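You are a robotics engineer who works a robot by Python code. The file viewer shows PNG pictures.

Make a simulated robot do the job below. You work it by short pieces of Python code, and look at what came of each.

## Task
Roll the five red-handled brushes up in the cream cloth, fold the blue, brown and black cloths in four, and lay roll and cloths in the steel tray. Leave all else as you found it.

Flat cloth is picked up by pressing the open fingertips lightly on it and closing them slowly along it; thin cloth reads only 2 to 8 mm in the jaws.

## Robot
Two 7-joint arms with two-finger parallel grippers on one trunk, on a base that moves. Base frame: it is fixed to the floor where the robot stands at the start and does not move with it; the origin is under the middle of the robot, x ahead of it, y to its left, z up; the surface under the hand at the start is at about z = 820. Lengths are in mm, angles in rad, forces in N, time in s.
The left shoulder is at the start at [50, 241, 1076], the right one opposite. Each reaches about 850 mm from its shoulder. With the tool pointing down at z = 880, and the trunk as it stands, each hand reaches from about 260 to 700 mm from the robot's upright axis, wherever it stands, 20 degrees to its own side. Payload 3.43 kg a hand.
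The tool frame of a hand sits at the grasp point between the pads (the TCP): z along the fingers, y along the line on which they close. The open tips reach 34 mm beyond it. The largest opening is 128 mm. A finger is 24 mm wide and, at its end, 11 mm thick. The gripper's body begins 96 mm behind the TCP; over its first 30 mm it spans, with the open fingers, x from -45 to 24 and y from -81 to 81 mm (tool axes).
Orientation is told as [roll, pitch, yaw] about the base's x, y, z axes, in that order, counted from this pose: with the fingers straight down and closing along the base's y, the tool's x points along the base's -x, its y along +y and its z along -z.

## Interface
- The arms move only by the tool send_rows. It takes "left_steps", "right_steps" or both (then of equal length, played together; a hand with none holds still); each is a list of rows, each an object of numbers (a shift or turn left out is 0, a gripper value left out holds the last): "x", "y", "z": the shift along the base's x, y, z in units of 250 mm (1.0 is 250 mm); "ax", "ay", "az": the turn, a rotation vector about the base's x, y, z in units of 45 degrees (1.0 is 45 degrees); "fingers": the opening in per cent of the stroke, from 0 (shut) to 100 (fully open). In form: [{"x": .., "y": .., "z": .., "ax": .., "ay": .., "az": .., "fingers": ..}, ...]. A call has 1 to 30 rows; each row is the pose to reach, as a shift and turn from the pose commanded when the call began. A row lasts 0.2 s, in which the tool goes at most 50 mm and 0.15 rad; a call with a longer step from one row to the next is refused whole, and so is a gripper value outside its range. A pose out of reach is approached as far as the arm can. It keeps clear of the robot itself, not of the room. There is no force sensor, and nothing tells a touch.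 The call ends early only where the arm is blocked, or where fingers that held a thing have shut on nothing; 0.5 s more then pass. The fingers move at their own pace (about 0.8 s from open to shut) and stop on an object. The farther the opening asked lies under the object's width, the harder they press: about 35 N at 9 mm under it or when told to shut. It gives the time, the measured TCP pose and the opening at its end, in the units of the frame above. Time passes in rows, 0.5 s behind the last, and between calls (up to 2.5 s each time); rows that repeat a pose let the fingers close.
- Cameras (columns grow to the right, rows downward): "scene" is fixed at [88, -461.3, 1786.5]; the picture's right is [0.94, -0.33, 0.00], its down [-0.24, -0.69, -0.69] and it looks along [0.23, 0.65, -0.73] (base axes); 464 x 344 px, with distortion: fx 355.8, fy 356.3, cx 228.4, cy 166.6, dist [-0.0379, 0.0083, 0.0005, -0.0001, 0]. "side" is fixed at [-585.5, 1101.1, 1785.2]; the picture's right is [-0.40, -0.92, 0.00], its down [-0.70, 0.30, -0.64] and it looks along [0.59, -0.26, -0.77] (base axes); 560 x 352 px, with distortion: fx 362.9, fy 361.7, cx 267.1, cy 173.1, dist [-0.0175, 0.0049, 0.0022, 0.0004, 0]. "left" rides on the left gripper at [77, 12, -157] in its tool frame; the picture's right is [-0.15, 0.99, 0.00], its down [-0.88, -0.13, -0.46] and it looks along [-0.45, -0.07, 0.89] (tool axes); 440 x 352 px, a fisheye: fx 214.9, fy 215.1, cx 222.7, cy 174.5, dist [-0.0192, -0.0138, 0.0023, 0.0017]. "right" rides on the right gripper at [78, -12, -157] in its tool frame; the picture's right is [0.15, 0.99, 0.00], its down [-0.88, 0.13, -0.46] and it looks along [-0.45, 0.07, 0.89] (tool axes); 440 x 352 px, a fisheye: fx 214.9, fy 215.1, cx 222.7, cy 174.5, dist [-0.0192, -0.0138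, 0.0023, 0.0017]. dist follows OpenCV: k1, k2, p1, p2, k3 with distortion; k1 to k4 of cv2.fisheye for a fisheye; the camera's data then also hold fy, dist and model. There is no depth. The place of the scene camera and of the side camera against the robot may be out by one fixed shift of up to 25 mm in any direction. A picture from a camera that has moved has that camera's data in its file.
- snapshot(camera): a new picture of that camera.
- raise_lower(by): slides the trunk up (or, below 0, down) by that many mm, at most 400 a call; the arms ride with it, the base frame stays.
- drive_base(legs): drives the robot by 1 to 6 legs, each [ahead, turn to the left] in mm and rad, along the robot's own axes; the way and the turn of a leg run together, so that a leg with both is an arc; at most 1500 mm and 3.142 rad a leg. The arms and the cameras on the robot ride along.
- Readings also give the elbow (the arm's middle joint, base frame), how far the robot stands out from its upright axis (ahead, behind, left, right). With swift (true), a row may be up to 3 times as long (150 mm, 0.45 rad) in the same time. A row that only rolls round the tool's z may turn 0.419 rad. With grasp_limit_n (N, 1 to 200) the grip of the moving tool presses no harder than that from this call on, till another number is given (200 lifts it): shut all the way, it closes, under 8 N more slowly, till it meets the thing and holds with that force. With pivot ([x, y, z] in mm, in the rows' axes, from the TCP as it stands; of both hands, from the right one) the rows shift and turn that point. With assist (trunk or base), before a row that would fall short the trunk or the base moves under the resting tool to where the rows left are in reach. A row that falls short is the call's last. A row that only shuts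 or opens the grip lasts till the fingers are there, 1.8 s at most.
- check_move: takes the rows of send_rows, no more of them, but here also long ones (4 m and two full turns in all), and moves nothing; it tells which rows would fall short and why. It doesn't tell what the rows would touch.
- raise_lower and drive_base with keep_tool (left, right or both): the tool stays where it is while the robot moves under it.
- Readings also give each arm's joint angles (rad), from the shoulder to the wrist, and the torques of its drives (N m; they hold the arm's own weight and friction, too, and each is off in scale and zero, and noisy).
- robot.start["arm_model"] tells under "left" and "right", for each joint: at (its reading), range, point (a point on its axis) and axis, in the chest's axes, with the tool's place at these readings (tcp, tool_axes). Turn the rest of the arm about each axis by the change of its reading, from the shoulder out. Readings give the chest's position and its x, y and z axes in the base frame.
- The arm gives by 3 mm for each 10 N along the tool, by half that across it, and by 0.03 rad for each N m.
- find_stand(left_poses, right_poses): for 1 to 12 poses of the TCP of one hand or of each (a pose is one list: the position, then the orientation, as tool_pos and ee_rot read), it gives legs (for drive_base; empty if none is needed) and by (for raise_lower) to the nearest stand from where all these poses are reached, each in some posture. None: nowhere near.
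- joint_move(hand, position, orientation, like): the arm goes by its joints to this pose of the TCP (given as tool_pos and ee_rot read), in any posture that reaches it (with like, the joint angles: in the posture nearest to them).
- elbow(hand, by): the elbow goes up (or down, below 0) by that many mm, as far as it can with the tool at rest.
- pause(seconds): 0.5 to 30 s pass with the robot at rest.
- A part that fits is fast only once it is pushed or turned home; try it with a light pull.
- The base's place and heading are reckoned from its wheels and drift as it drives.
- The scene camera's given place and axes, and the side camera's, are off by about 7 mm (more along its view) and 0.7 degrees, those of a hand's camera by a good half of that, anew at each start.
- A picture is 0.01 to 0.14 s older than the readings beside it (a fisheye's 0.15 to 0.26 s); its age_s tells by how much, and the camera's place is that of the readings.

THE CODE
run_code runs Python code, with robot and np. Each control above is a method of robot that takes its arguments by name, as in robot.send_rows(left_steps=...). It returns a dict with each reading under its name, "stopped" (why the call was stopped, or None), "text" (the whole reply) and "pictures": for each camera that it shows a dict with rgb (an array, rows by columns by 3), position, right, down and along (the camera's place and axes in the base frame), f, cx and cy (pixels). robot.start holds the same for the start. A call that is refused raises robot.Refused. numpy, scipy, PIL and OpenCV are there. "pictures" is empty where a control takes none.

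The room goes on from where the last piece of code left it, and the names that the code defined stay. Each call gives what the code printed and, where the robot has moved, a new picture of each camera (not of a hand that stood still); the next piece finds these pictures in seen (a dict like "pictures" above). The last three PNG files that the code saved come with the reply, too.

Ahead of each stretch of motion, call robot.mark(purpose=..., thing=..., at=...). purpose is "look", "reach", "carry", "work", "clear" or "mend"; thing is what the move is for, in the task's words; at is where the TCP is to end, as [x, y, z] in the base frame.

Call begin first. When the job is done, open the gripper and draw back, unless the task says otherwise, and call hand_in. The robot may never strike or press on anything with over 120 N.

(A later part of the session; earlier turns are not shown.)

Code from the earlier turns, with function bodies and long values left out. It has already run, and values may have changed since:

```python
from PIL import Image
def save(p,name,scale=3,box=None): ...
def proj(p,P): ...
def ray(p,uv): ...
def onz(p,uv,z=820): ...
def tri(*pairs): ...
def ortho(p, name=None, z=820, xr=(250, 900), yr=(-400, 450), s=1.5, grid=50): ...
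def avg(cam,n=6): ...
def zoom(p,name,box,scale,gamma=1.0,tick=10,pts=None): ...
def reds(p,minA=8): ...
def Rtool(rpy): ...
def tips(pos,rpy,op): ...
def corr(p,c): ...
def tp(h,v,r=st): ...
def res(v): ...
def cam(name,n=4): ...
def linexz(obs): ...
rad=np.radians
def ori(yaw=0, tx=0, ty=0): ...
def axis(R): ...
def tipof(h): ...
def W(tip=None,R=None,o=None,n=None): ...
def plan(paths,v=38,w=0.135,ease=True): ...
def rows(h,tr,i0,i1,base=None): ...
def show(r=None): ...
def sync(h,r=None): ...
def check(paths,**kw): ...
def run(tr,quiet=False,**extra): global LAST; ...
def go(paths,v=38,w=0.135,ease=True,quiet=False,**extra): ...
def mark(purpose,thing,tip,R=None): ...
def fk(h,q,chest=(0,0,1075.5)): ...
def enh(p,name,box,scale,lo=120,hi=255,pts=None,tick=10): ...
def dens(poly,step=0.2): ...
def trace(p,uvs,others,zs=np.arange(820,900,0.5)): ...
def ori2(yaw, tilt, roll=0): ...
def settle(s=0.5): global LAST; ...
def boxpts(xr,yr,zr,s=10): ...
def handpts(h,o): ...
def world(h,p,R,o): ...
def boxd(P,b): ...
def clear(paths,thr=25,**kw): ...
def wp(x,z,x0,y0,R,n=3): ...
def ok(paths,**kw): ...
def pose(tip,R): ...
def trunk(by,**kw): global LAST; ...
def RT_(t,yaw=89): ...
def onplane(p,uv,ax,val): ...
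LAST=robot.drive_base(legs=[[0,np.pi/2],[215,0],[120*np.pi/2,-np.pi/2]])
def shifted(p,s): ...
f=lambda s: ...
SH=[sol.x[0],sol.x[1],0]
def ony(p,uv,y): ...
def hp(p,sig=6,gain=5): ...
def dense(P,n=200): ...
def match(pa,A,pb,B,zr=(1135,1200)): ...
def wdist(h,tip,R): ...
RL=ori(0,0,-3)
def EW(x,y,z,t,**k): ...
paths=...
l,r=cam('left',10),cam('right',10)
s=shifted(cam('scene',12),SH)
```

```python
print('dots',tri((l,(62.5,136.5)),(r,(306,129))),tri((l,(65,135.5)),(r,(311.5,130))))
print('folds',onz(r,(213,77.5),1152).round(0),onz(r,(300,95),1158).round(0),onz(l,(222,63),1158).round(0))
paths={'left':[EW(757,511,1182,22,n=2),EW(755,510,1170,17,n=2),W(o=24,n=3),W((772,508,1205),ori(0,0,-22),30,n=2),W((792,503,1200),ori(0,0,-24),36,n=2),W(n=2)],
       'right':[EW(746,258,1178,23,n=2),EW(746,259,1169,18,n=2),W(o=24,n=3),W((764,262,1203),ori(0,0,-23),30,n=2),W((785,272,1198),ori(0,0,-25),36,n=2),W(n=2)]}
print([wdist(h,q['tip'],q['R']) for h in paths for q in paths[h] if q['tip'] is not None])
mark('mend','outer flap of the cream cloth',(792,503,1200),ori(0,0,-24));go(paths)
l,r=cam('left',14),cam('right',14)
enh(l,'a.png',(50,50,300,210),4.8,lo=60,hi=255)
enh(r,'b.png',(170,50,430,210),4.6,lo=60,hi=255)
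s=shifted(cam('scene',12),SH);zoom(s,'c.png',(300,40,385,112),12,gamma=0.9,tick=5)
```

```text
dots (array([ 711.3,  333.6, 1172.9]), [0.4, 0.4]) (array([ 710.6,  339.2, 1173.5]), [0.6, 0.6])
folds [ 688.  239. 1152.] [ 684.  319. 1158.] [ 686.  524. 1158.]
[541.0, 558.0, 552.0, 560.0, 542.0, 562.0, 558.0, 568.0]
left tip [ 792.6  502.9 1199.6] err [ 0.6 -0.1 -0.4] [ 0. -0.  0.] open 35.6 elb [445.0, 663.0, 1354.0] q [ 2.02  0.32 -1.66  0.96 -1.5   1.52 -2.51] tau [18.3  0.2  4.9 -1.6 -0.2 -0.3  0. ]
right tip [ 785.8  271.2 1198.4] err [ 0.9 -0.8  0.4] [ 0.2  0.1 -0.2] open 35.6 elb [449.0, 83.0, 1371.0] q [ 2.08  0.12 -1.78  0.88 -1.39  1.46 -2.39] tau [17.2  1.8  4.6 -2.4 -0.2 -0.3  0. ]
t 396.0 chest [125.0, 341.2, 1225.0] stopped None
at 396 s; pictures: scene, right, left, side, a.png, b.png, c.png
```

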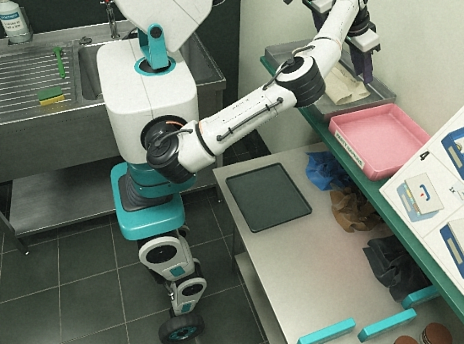

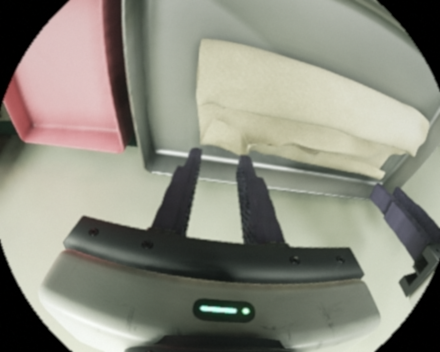

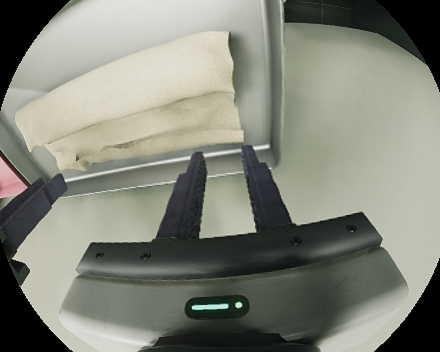

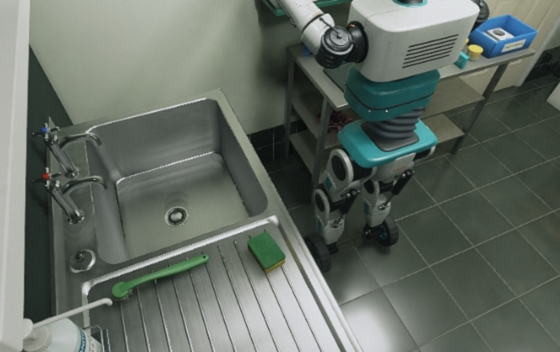

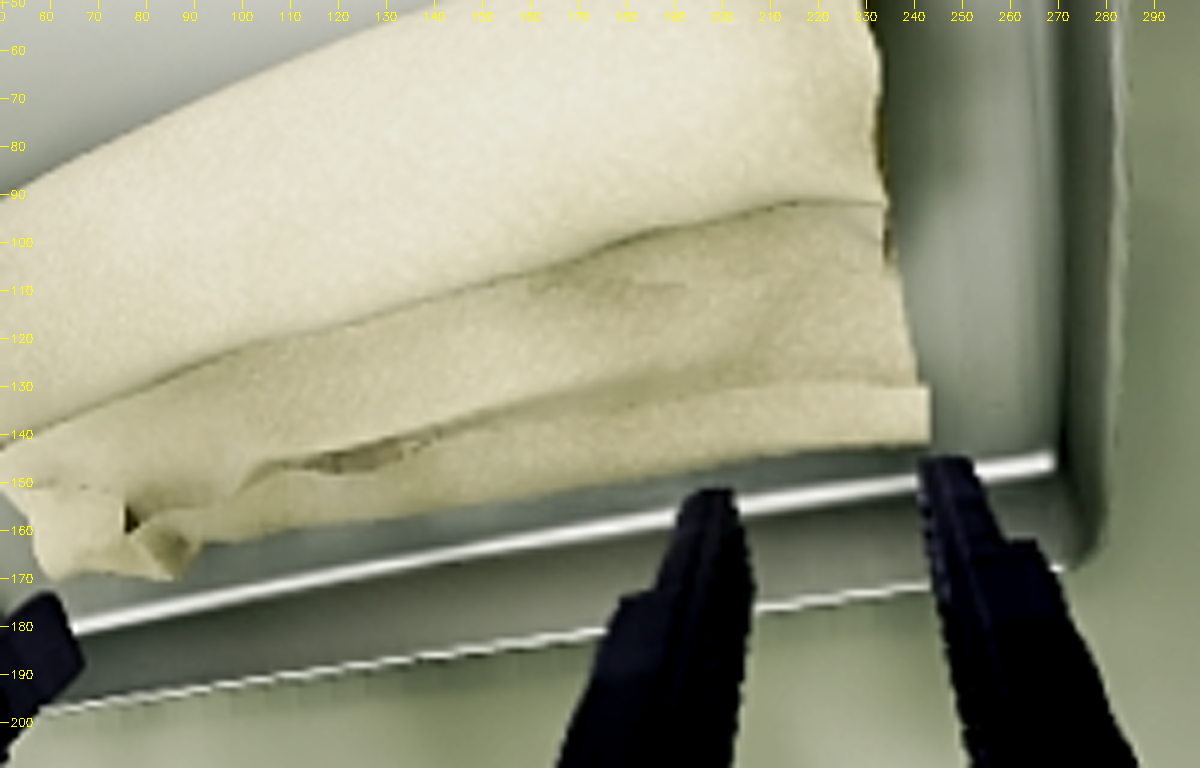

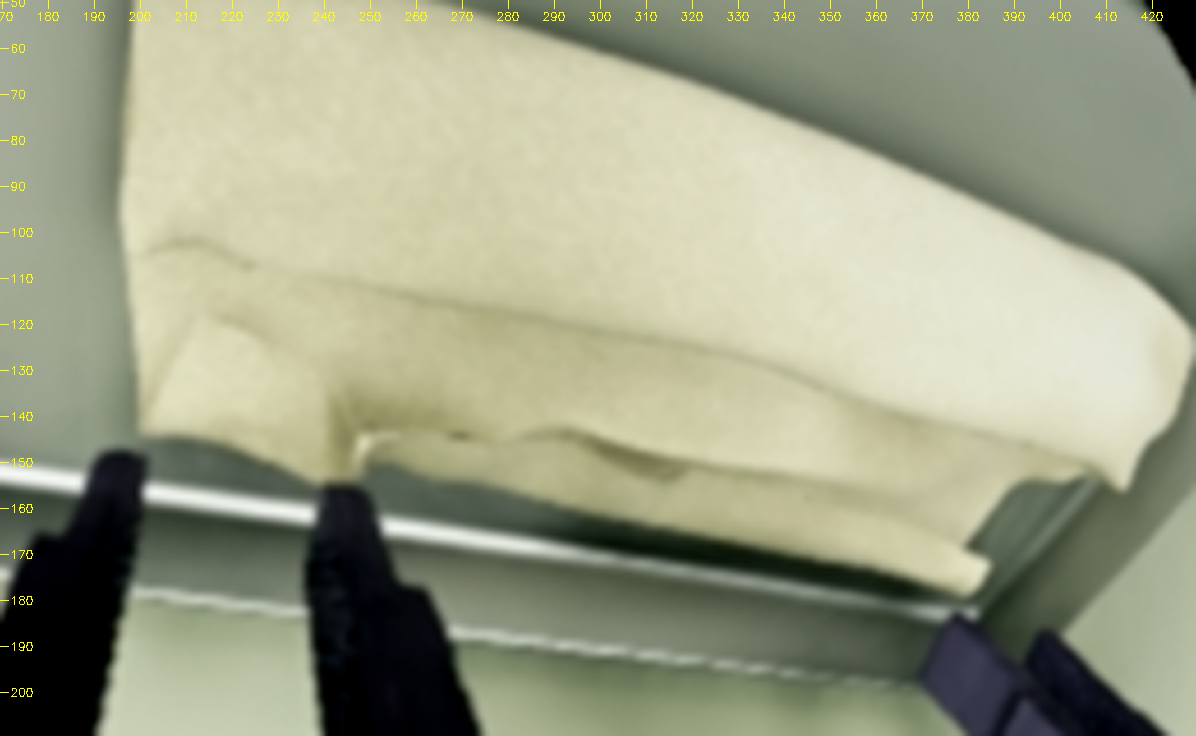

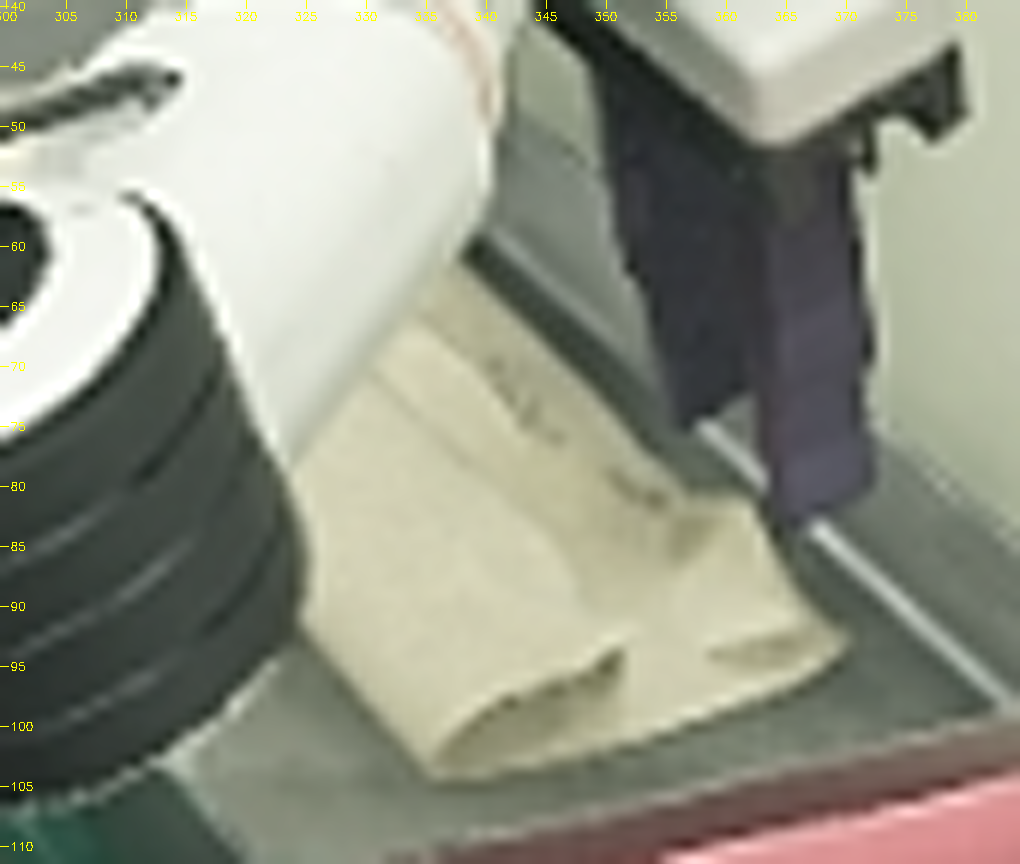

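```python
print('L hem corner',tri((l,(243,130.5)),(r,(384.5,172.5))),'L fold',tri((l,(243,141.5)),(r,(380,179))))
print('R corner',tri((l,(49,152)),(r,(215.5,118)),(s,(358,93.5))),'R fold',tri((l,(59,170)),(r,(200.5,143.5)),(s,(370,93))))
print('tent',tri((l,(76.5,157.5)),(r,(247,143))),'tent back',tri((l,(86,170)),(r,(240,155))))
print('inner hem L',tri((l,(234,103)),(r,(413,156))),tri((l,(234,92)),(r,(415,147))))
for z in (1150,1165): print(z,'inner hem',[tuple(int(v) for v in onz(l,uv,z)[:2]) for uv in [(60,139),(100,122),(150,108),(200,95)]],'near',[tuple(int(v) for v in onz(r,uv,z)[:2]) for uv in [(202,39),(265,50),(340,76),(400,101)]])
a=ortho(l,None,z=1160,xr=(660,860),yr=(200,560),s=1.8);b=ortho(r,None,z=1160,xr=(660,860),yr=(200,560),s=1.8)
Image.fromarray(np.hstack([a,b])).save('c.png')
zoom(hp(l),'a.png',(30,120,130,185),11,tick=10);zoom(hp(r),'b.png',(185,95,285,165),11,tick=10)
```

```text
L hem corner (array([ 796.3,  527.6, 1158.1]), [0.3, 0.3]) L fold (array([ 809.5,  526.2, 1161.4]), [0.0, 0.0])
R corner (array([ 768.6,  257.1, 1153.7]), [3.0, 5.0, 3.8]) R fold (array([ 806.9,  246. , 1153.9]), [2.1, 3.1, 2.5])
tent (array([ 791. ,  301.5, 1158. ]), [1.4, 1.4]) tent back (array([ 818.6,  298.5, 1154.4]), [0.7, 0.7])
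inner hem L (array([ 736.2,  520.2, 1184.8]), [4.5, 4.5]) (array([ 727.8,  521.5, 1177.6]), [6.1, 6.1])
1150 inner hem [(756, 288), (751, 366), (751, 433), (747, 488)] near [(684, 239), (684, 295), (687, 374), (683, 468)]
1165 inner hem [(747, 305), (743, 377), (742, 439), (739, 490)] near [(679, 241), (680, 292), (683, 365), (679, 451)]
at 396 s; pictures: c.png, a.png, b.png
```

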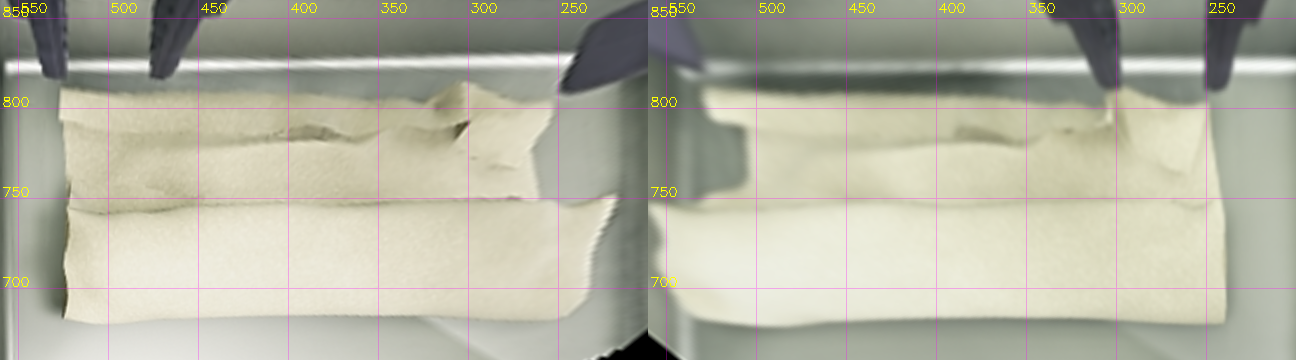

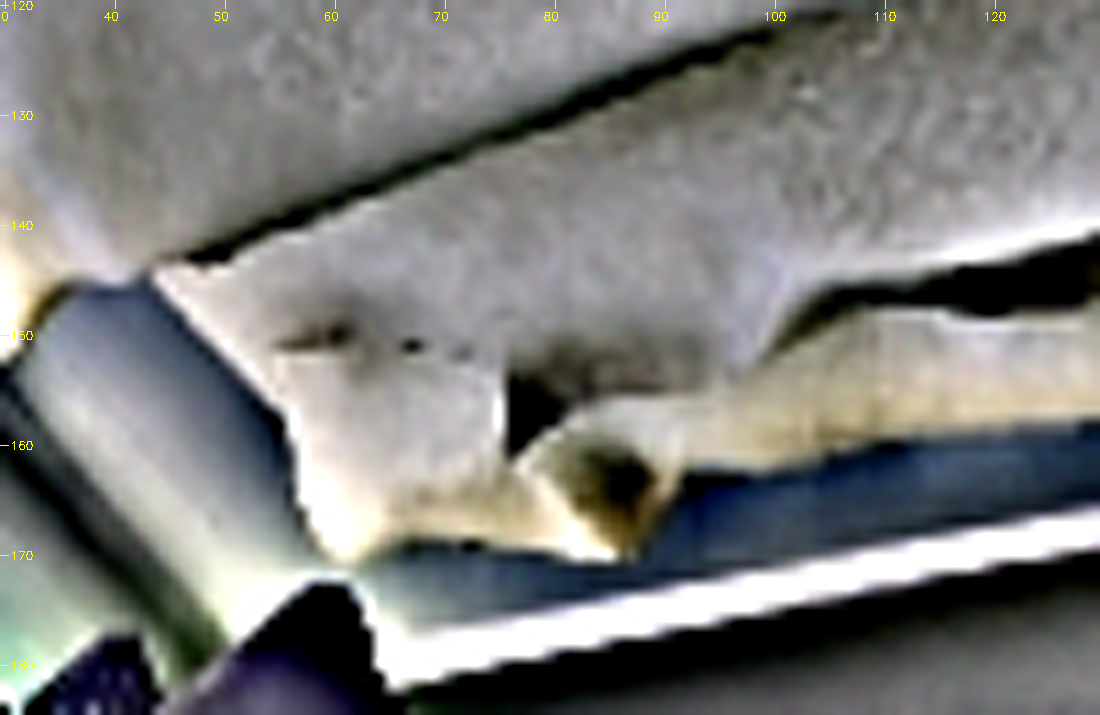

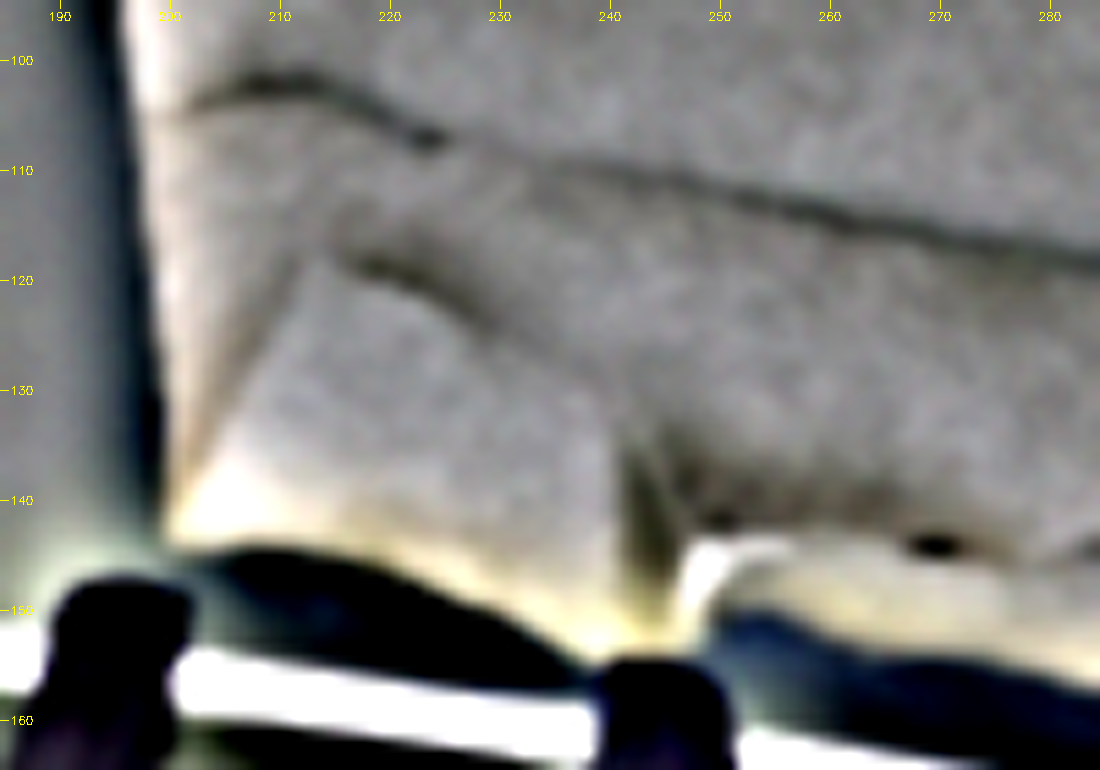

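```python
match(l,[(75,153),(75.5,158),(77,162),(81,166),(85,169.5)],r,[(239.5,130),(240,140),(240.5,153)])
match(l,[(55,151.5),(56,158),(57,165),(60,170)],r,[(213.5,118),(207,130),(200.5,143)])
match(l,[(60,151),(67,151.5),(72,152)],r,[(213.5,118),(222,121),(230,126),(239,130)])
```

```text
(75, 153) [ 789.9  292.4 1146. ] miss 0.0 zrange 1146.0 1146.5
(75.5, 158) [ 794.   293.9 1152.5] miss 0.2 zrange 1152.0 1152.5
(77, 162) [ 799.  295. 1156.] miss 0.1 zrange 1155.5 1156.0
(81, 166) [ 807.7  297.1 1156.5] miss 0.1 zrange 1156.0 1156.5
(85, 169.5) [ 817.1  298.1 1155.5] miss 2.5 zrange 1154.5 1157.0
(55, 151.5) [ 774.8  258.9 1148.5] miss 0.2 zrange 1148.5 1149.0
(56, 158) [ 784.   255.7 1152.5] miss 0.1 zrange 1152.0 1152.5
(57, 165) [ 794.1  251.9 1157. ] miss 0.1 zrange 1157.0 1157.0
(60, 170) [ 805.4  249.2 1157. ] miss 0.7 zrange 1156.5 1157.5
(60, 151) [ 774.4  274.2 1152. ] miss 0.0 zrange 1151.0 1153.0
(67, 151.5) [ 780.4  284.4 1150. ] miss 0.0 zrange 1148.0 1152.0
(72, 152) [ 785.2  290.6 1148. ] miss 0.9 zrange 1146.0 1148.5
at 396 s; pictures: none, as the robot has not moved
```

```python
RL=ori(0,0,-16);RR=ori(0,0,-19)
paths={'left':[W((796,511,1172),ori(0,0,-19),38,n=2),W((796,512,1152.3),RL,n=3),W((796,511,1152.3),o=0,n=6),W(n=1)],
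       'right':[W((791,267,1172),ori(0,0,-21),40,n=2),W((791,266,1151.7),RR,n=3),W((791,267,1151.7),o=0,n=6),W(n=1)]}
print([wdist(h,q['tip'],q['R']) for h in paths for q in paths[h] if q['R'] is not None])
mark('mend','outer flap of the cream cloth',(796,511,1152.3),RL);go(paths)
def FW(x,y,z,t,**k): return W((x-12*np.cos(rad(t)),y,z-12*np.sin(rad(t))),ori(0,0,-t),**k)
good=lambda w:0.8<w<2.9 or 6<w<9.5
if good(LAST['left_opening']) and good(LAST['right_opening']):
    paths={'left':[FW(797,513,1180,17,n=2),FW(776,515,1203,16,n=2),FW(747,516,1218,13,n=2),W(n=2)],
           'right':[FW(793,264,1177,20,n=2),FW(774,262,1197,18,n=2),FW(747,261,1210,15,n=2),W(n=2)]}
    print([wdist(h,q['tip'],q['R']) for h in paths for q in paths[h] if q['R'] is not None])
    mark('mend','outer flap of the cream cloth',(678,516,1180),ori(0,0,-3));go(paths)
l,r=cam('left',12),cam('right',12)
enh(l,'a.png',(30,70,300,230),4.4,lo=60,hi=255)
enh(r,'b.png',(160,60,430,230),4.5,lo=60,hi=255)
s=shifted(cam('scene',12),SH);zoom(s,'c.png',(290,40,385,112),11,gamma=0.9,tick=5)
```

```text
[575.0, 582.0, 580.0, 582.0]
left tip [ 796.6  511.  1151.8] err [ 0.6  0.  -0.5] [0. 0. 0.] open 1.3 elb [461.0, 637.0, 1331.0] q [ 1.93  0.24 -1.66  0.74 -1.46  1.58 -2.64] tau [18.7 -0.3  4.2 -1.5 -0.1 -0.2  0. ]
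right tip [ 791.9  266.3 1152.3] err [ 0.8 -0.7  0.6] [ 0.1 -0.2 -0.2] open 1.7 elb [462.0, 98.0, 1345.0] q [ 1.98  0.07 -1.78  0.75 -1.37  1.49 -2.48] tau [17.5  1.   4.2 -2.4 -0.1 -0.2  0. ]
t 401.1 chest [125.0, 341.3, 1225.0] stopped None
[576.0, 570.0, 564.0, 576.0, 575.0, 570.0]
left tip [ 735.9  515.8 1214.8] err [ 0.5 -0.2 -0.5] [ 0.  -0.   0.1] open 1.3 elb [439.0, 665.0, 1365.0] q [ 2.06  0.33 -1.62  0.92 -1.4   1.75 -2.54] tau [16.8 -0.8  4.6 -2.  -0.1 -0.1 -0. ]
right tip [ 736.   260.7 1207.5] err [ 0.5 -0.4  0.6] [ 0.1 -0.1 -0.1] open 1.7 elb [443.0, 78.0, 1382.0] q [ 2.12  0.13 -1.76  0.87 -1.26  1.64 -2.42] tau [15.8  0.9  4.4 -2.9 -0.  -0.1 -0. ]
t 402.9 chest [125.2, 341.2, 1224.4] stopped None
at 403 s; pictures: scene, right, left, side, a.png, b.png, c.png
```

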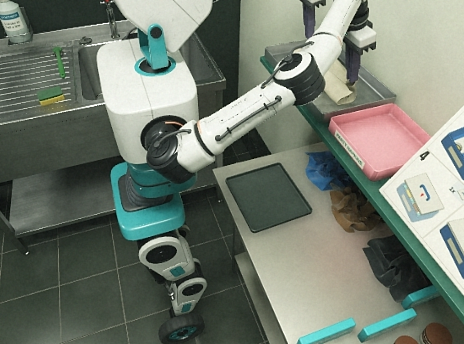

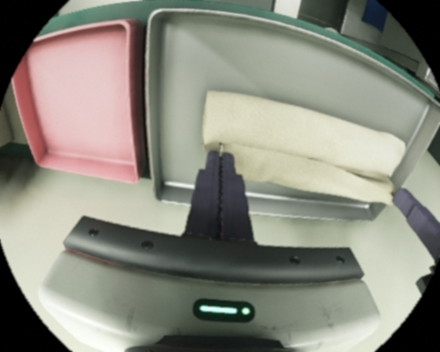

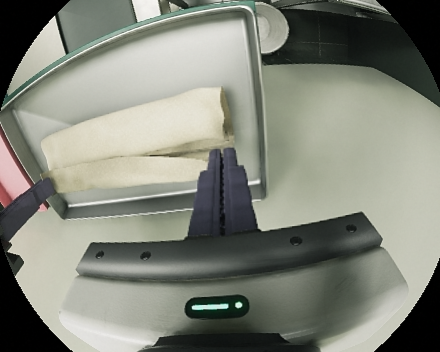

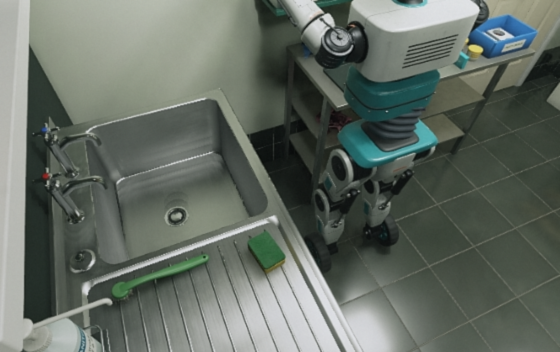

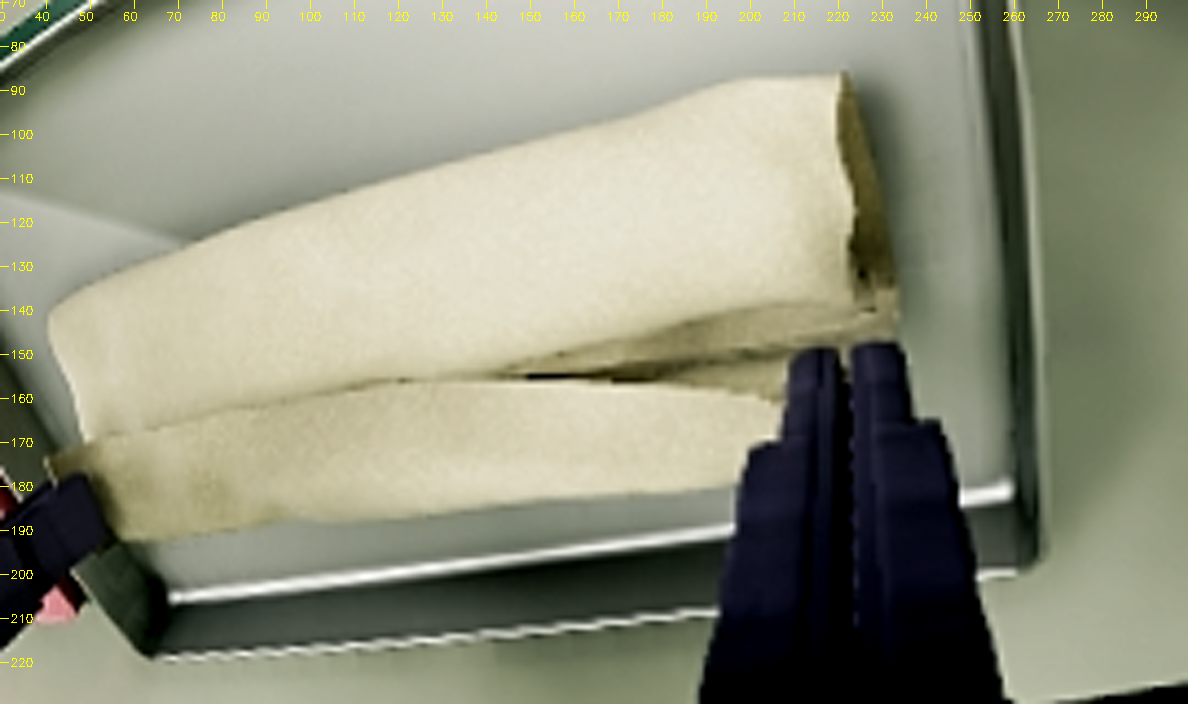

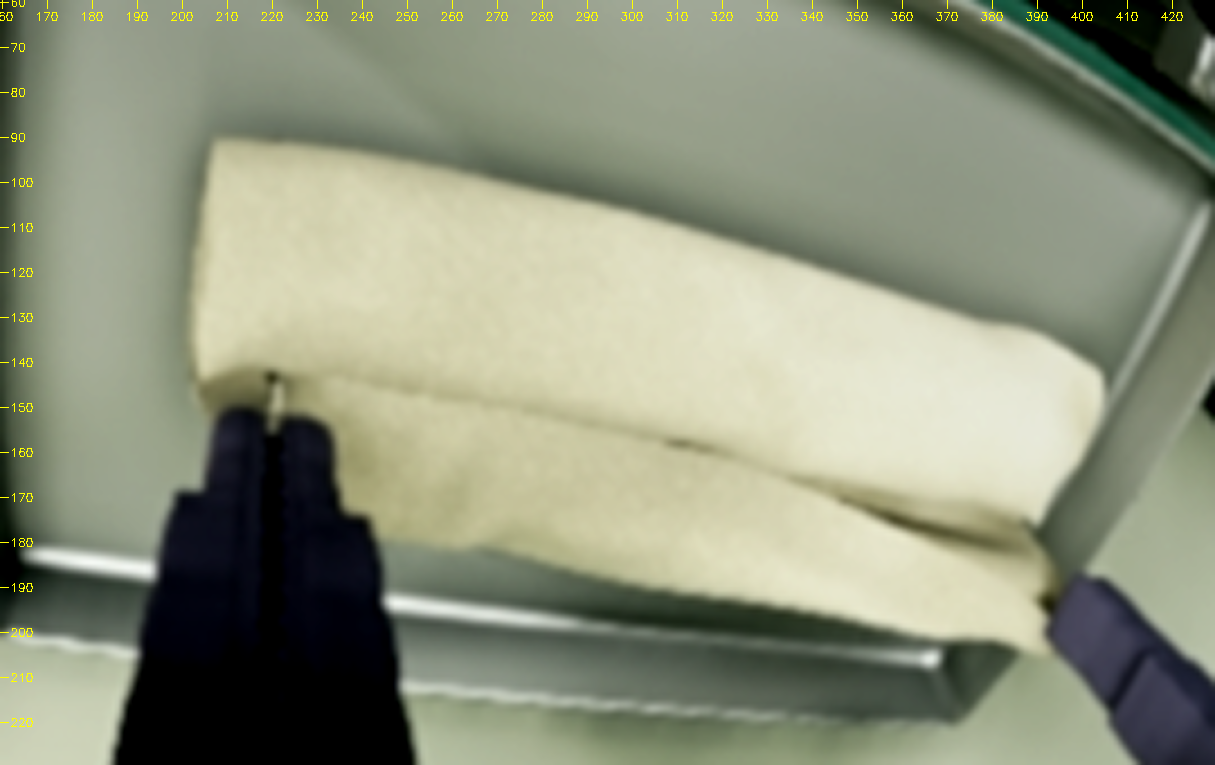

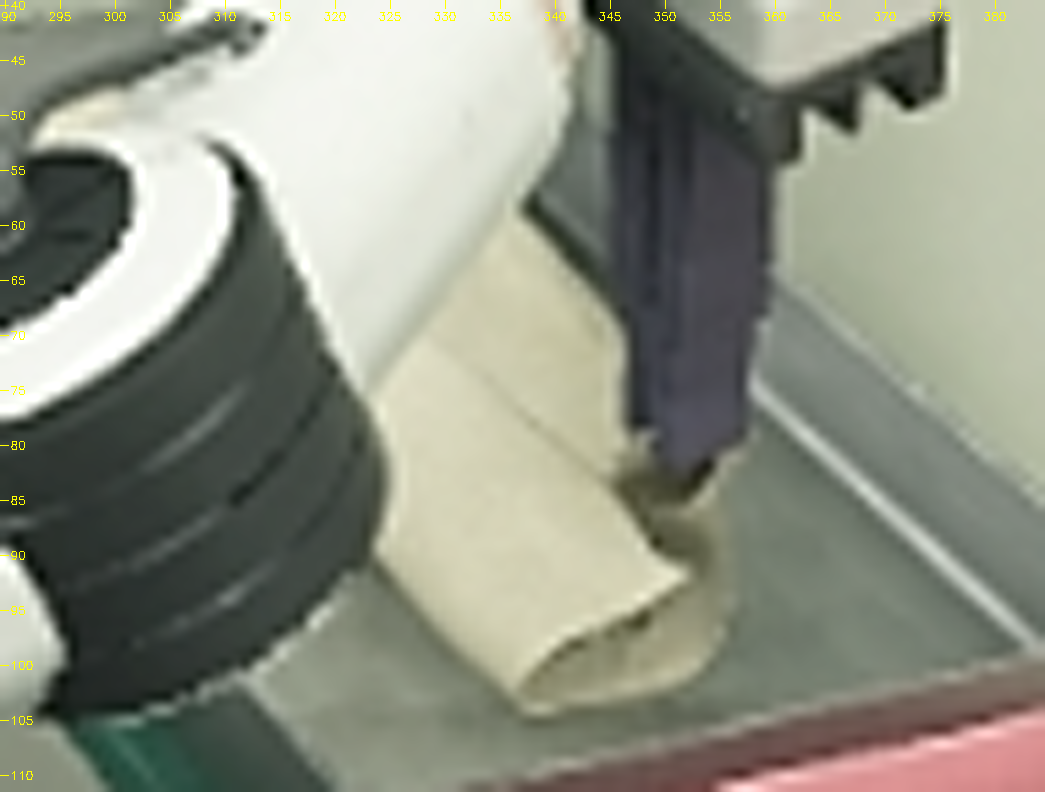

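```python
match(l,[(60,168),(80,163),(100,159),(120,156),(150,155.5),(175,156.5),(195,158.5),(207,161)],r,[(224,142),(240,143.5),(270,149),(300,156),(320,161),(345,170),(360,177),(380,187),(391,195)],zr=(1150,1240))
for z in (1170,1190,1205): print(z,'far silhouette',[tuple(int(v) for v in onz(l,uv,z)[:2]) for uv in [(62,192),(100,189),(150,184),(195,181)]])
zoom(hp(l),'a.png',(35,125,245,200),5.5,tick=10);zoom(hp(r),'b.png',(195,125,410,215),5.5,tick=10)
```

```text
(60, 168) [ 737.   264.6 1170. ] miss 0.1 zrange 1169.5 1173.0
(80, 163) [ 743.5  300.4 1158.5] miss 0.1 zrange 1150.0 1224.0
(100, 159) [ 724.4  370.  1193.5] miss 0.3 zrange 1150.0 1199.0
(120, 156) [ 738.2  385.1 1172.5] miss 0.4 zrange 1150.0 1178.5
(150, 155.5) [ 740.7  429.6 1180.5] miss 0.1 zrange 1177.0 1184.0
(175, 156.5) [ 744.5  460.8 1185.5] miss 0.1 zrange 1182.5 1189.5
(195, 158.5) [ 744.1  485.  1196. ] miss 0.1 zrange 1192.0 1199.5
(207, 161) [ 745.4  498.1 1202. ] miss 0.1 zrange 1200.5 1204.0
1170 far silhouette [(784, 231), (789, 320), (792, 407), (797, 471)]
1190 far silhouette [(768, 258), (772, 339), (775, 418), (780, 476)]
1205 far silhouette [(756, 279), (760, 354), (763, 427), (767, 480)]
at 403 s; pictures: a.png, b.png
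```

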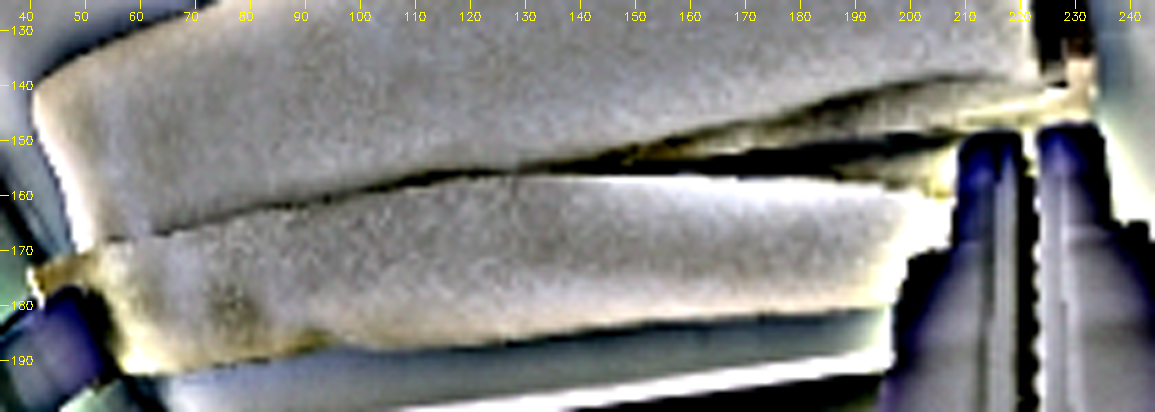

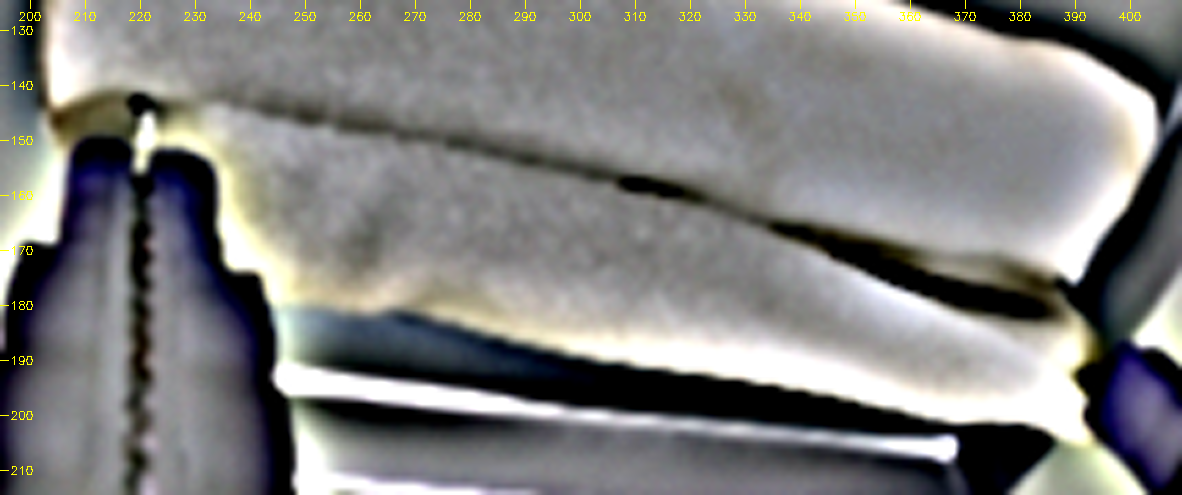

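```python
paths={'left':[FW(744,521,1230,12,n=2),FW(716,522,1230,8,n=3),FW(693,521,1211,4,n=3),FW(683,519,1188,2,n=3),W(n=2)],
       'right':[FW(744,255,1221,14,n=2),FW(718,254,1221,10,n=3),FW(700,255,1205,6,n=3),FW(691,256,1186,4,n=3),W(n=2)]}
print([wdist(h,q['tip'],q['R']) for h in paths for q in paths[h] if q['R'] is not None])
mark('mend','outer flap of the cream cloth',(671,519,1187),ori(0,0,-2));go(paths)
l,r=cam('left',12),cam('right',12)
enh(l,'a.png',(30,90,300,240),4.4,lo=60,hi=255)
enh(r,'b.png',(160,90,430,240),4.5,lo=60,hi=255)
s=shifted(cam('scene',12),SH);zoom(s,'c.png',(280,40,385,112),10,gamma=0.9,tick=5)
```

```text
[571.0, 565.0, 554.0, 543.0, 575.0, 570.0, 566.0, 559.0]
left tip [ 671.6  519.  1187.2] err [ 0.6  0.1 -0.4] [-0.1 -0.   0.2] open 1.3 elb [435.0, 689.0, 1357.0] q [ 2.04  0.41 -1.63  1.08 -1.26  1.86 -2.44] tau [16.2 -1.1  5.1 -2.1  0.  -0.   0. ]
right tip [ 679.3  256.2 1185.1] err [ 0.1  0.3 -0.1] [-0.2 -0.2 -0.1] open 1.7 elb [445.0, 62.0, 1375.0] q [ 2.09  0.19 -1.74  0.97 -1.17  1.76 -2.35] tau [16.2  1.6  4.7 -2.5  0.   0.  -0. ]
t 405.6 chest [124.9, 341.3, 1225.2] stopped None
at 406 s; pictures: scene, right, left, side, a.png, b.png, c.png
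```

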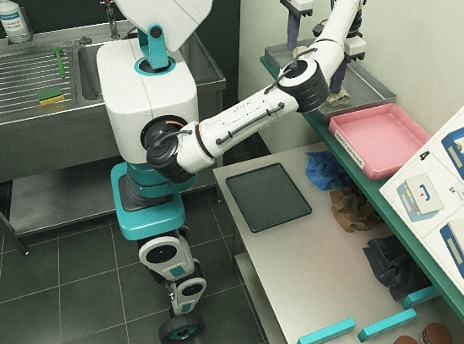

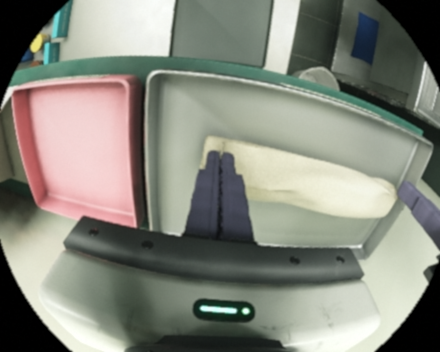

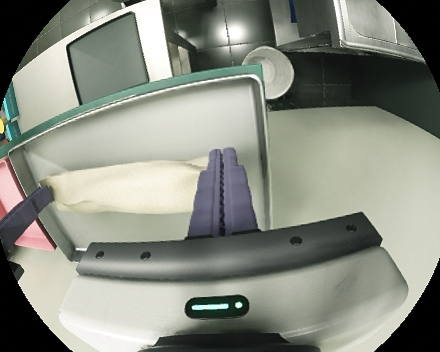

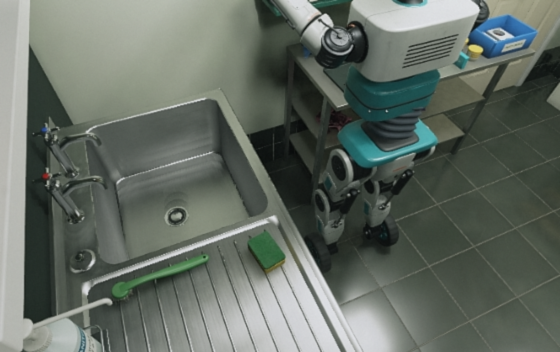

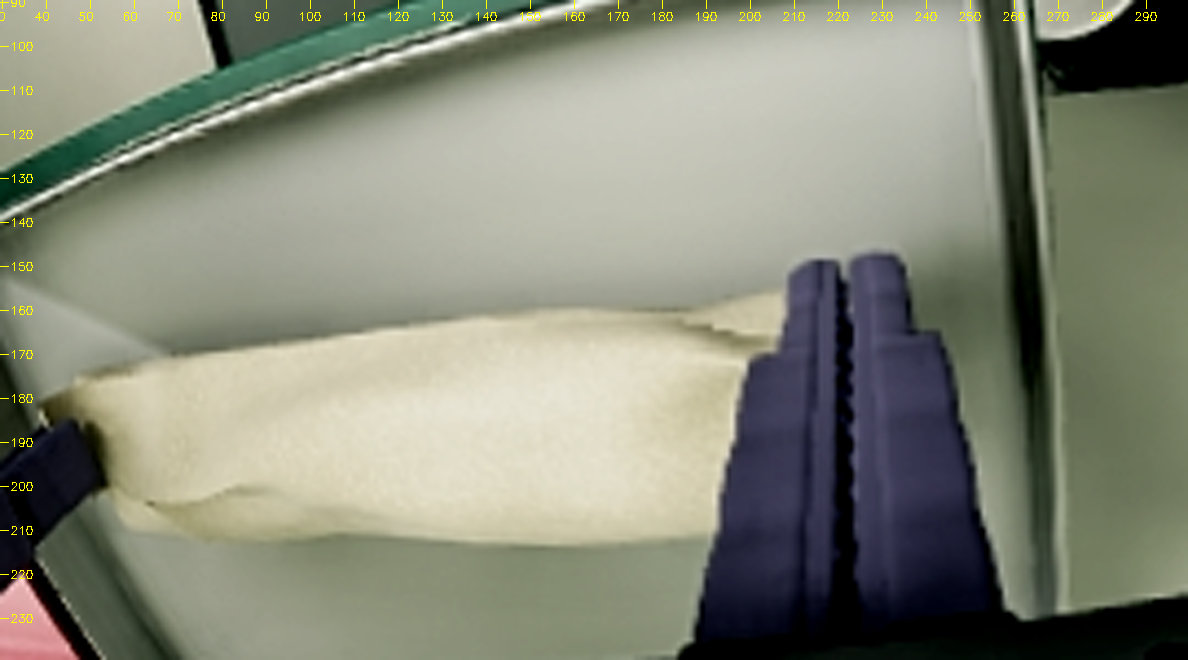

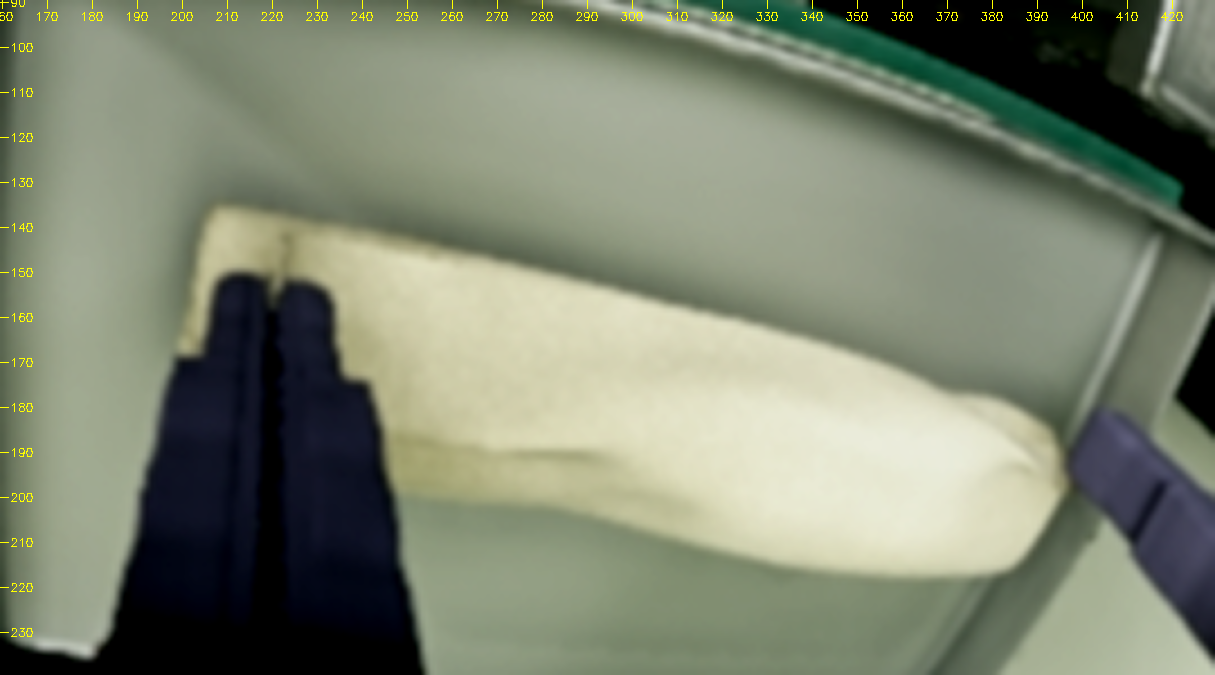

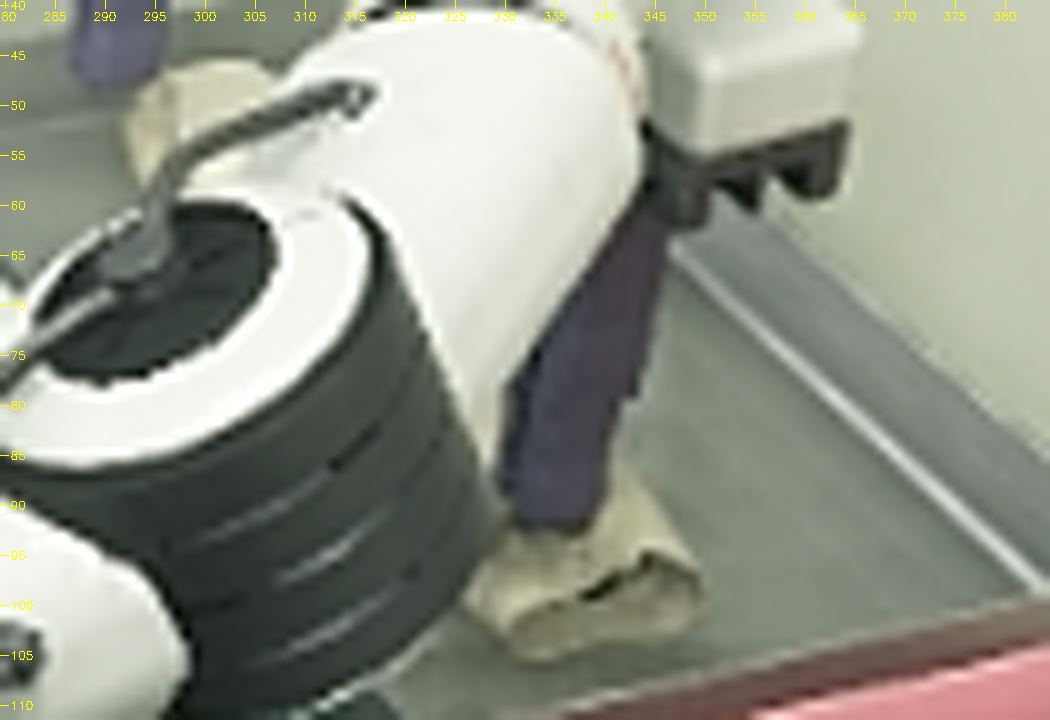

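```python
for z in (1155,1170): print(z,'near',[tuple(int(v) for v in onz(l,uv,z)[:2]) for uv in [(70,170),(110,165),(150,160.5),(180,160)]],'far',[tuple(int(v) for v in onz(l,uv,z)[:2]) for uv in [(70,211),(110,211),(150,213),(190,212)]])
RG=ori2(90,20)
paths={'left':[FW(677,517,1174,2,n=2),FW(675,515,1166,2,n=2),W(o=22,n=3),W((664,510,1203),ori(8,0,-2),34,n=2),W((708,436,1215),RG,84),W(n=3)],
       'right':[FW(683,257,1175,4,n=2),FW(679,258,1168,4,n=2),W(o=22,n=3),W((664,256,1203),ori(0,1,-6),30,n=2),W((640,235,1240),ori(0,6,-14),40),W(n=3)]}
print([wdist(h,q['tip'],q['R']) for h in paths for q in paths[h] if q['R'] is not None]);clear(paths)
mark('mend','roll of brushes in the cream cloth',(708,436,1215),RG);go(paths)
l,r=cam('left',12),cam('right',12)
enh(l,'a.png',(140,0,320,230),4.4,lo=60,hi=255)
enh(r,'b.png',(180,100,400,230),5.5,lo=60,hi=255)
a=ortho(l,None,z=1160,xr=(620,800),yr=(200,560),s=1.8);b=ortho(r,None,z=1160,xr=(620,800),yr=(200,560),s=1.8)
Image.fromarray(np.hstack([a,b])).save('c.png')
```

```text
1155 near [(667, 299), (672, 374), (675, 431), (680, 467)] far [(737, 253), (742, 340), (752, 405), (756, 462)]
1170 near [(661, 315), (666, 384), (669, 438), (674, 472)] far [(727, 272), (732, 353), (740, 413), (745, 467)]
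[532.0, 528.0, 545.0, 589.0, 547.0, 541.0, 544.0, 497.0]
clearance {'hands': (85.8, 8), 'left-shelf': (22.2, 6), 'left-tray': (0.0, 1), 'right-shelf': (23.3, 3), 'right-tray': (0.0, 1)} of 23
left tip [ 708.3  435.4 1215. ] err [ 0.2 -0.6  0.1] [ 0.1 -0.2 -0.1] open 83.5 elb [451.0, 635.0, 1357.0] q [ 2.02  0.23 -1.64  0.67 -1.    1.76 -1.02] tau [17.8 -0.2  4.1 -1.8  0.4 -0.1  0. ]
right tip [ 640.2  234.9 1240.3] err [ 0.1 -0.   0.3] [ 0.  -0.2 -0.1] open 40.4 elb [402.0, -19.0, 1400.0] q [ 2.24  0.46 -1.66  1.38 -1.16  1.65 -2.2 ] tau [13.3 -0.5  5.5 -3.3 -0.  -0.1 -0. ]
t 411.3 chest [125.0, 341.4, 1224.4] stopped None
at 411 s; pictures: scene, right, left, side, a.png, b.png, c.png
```

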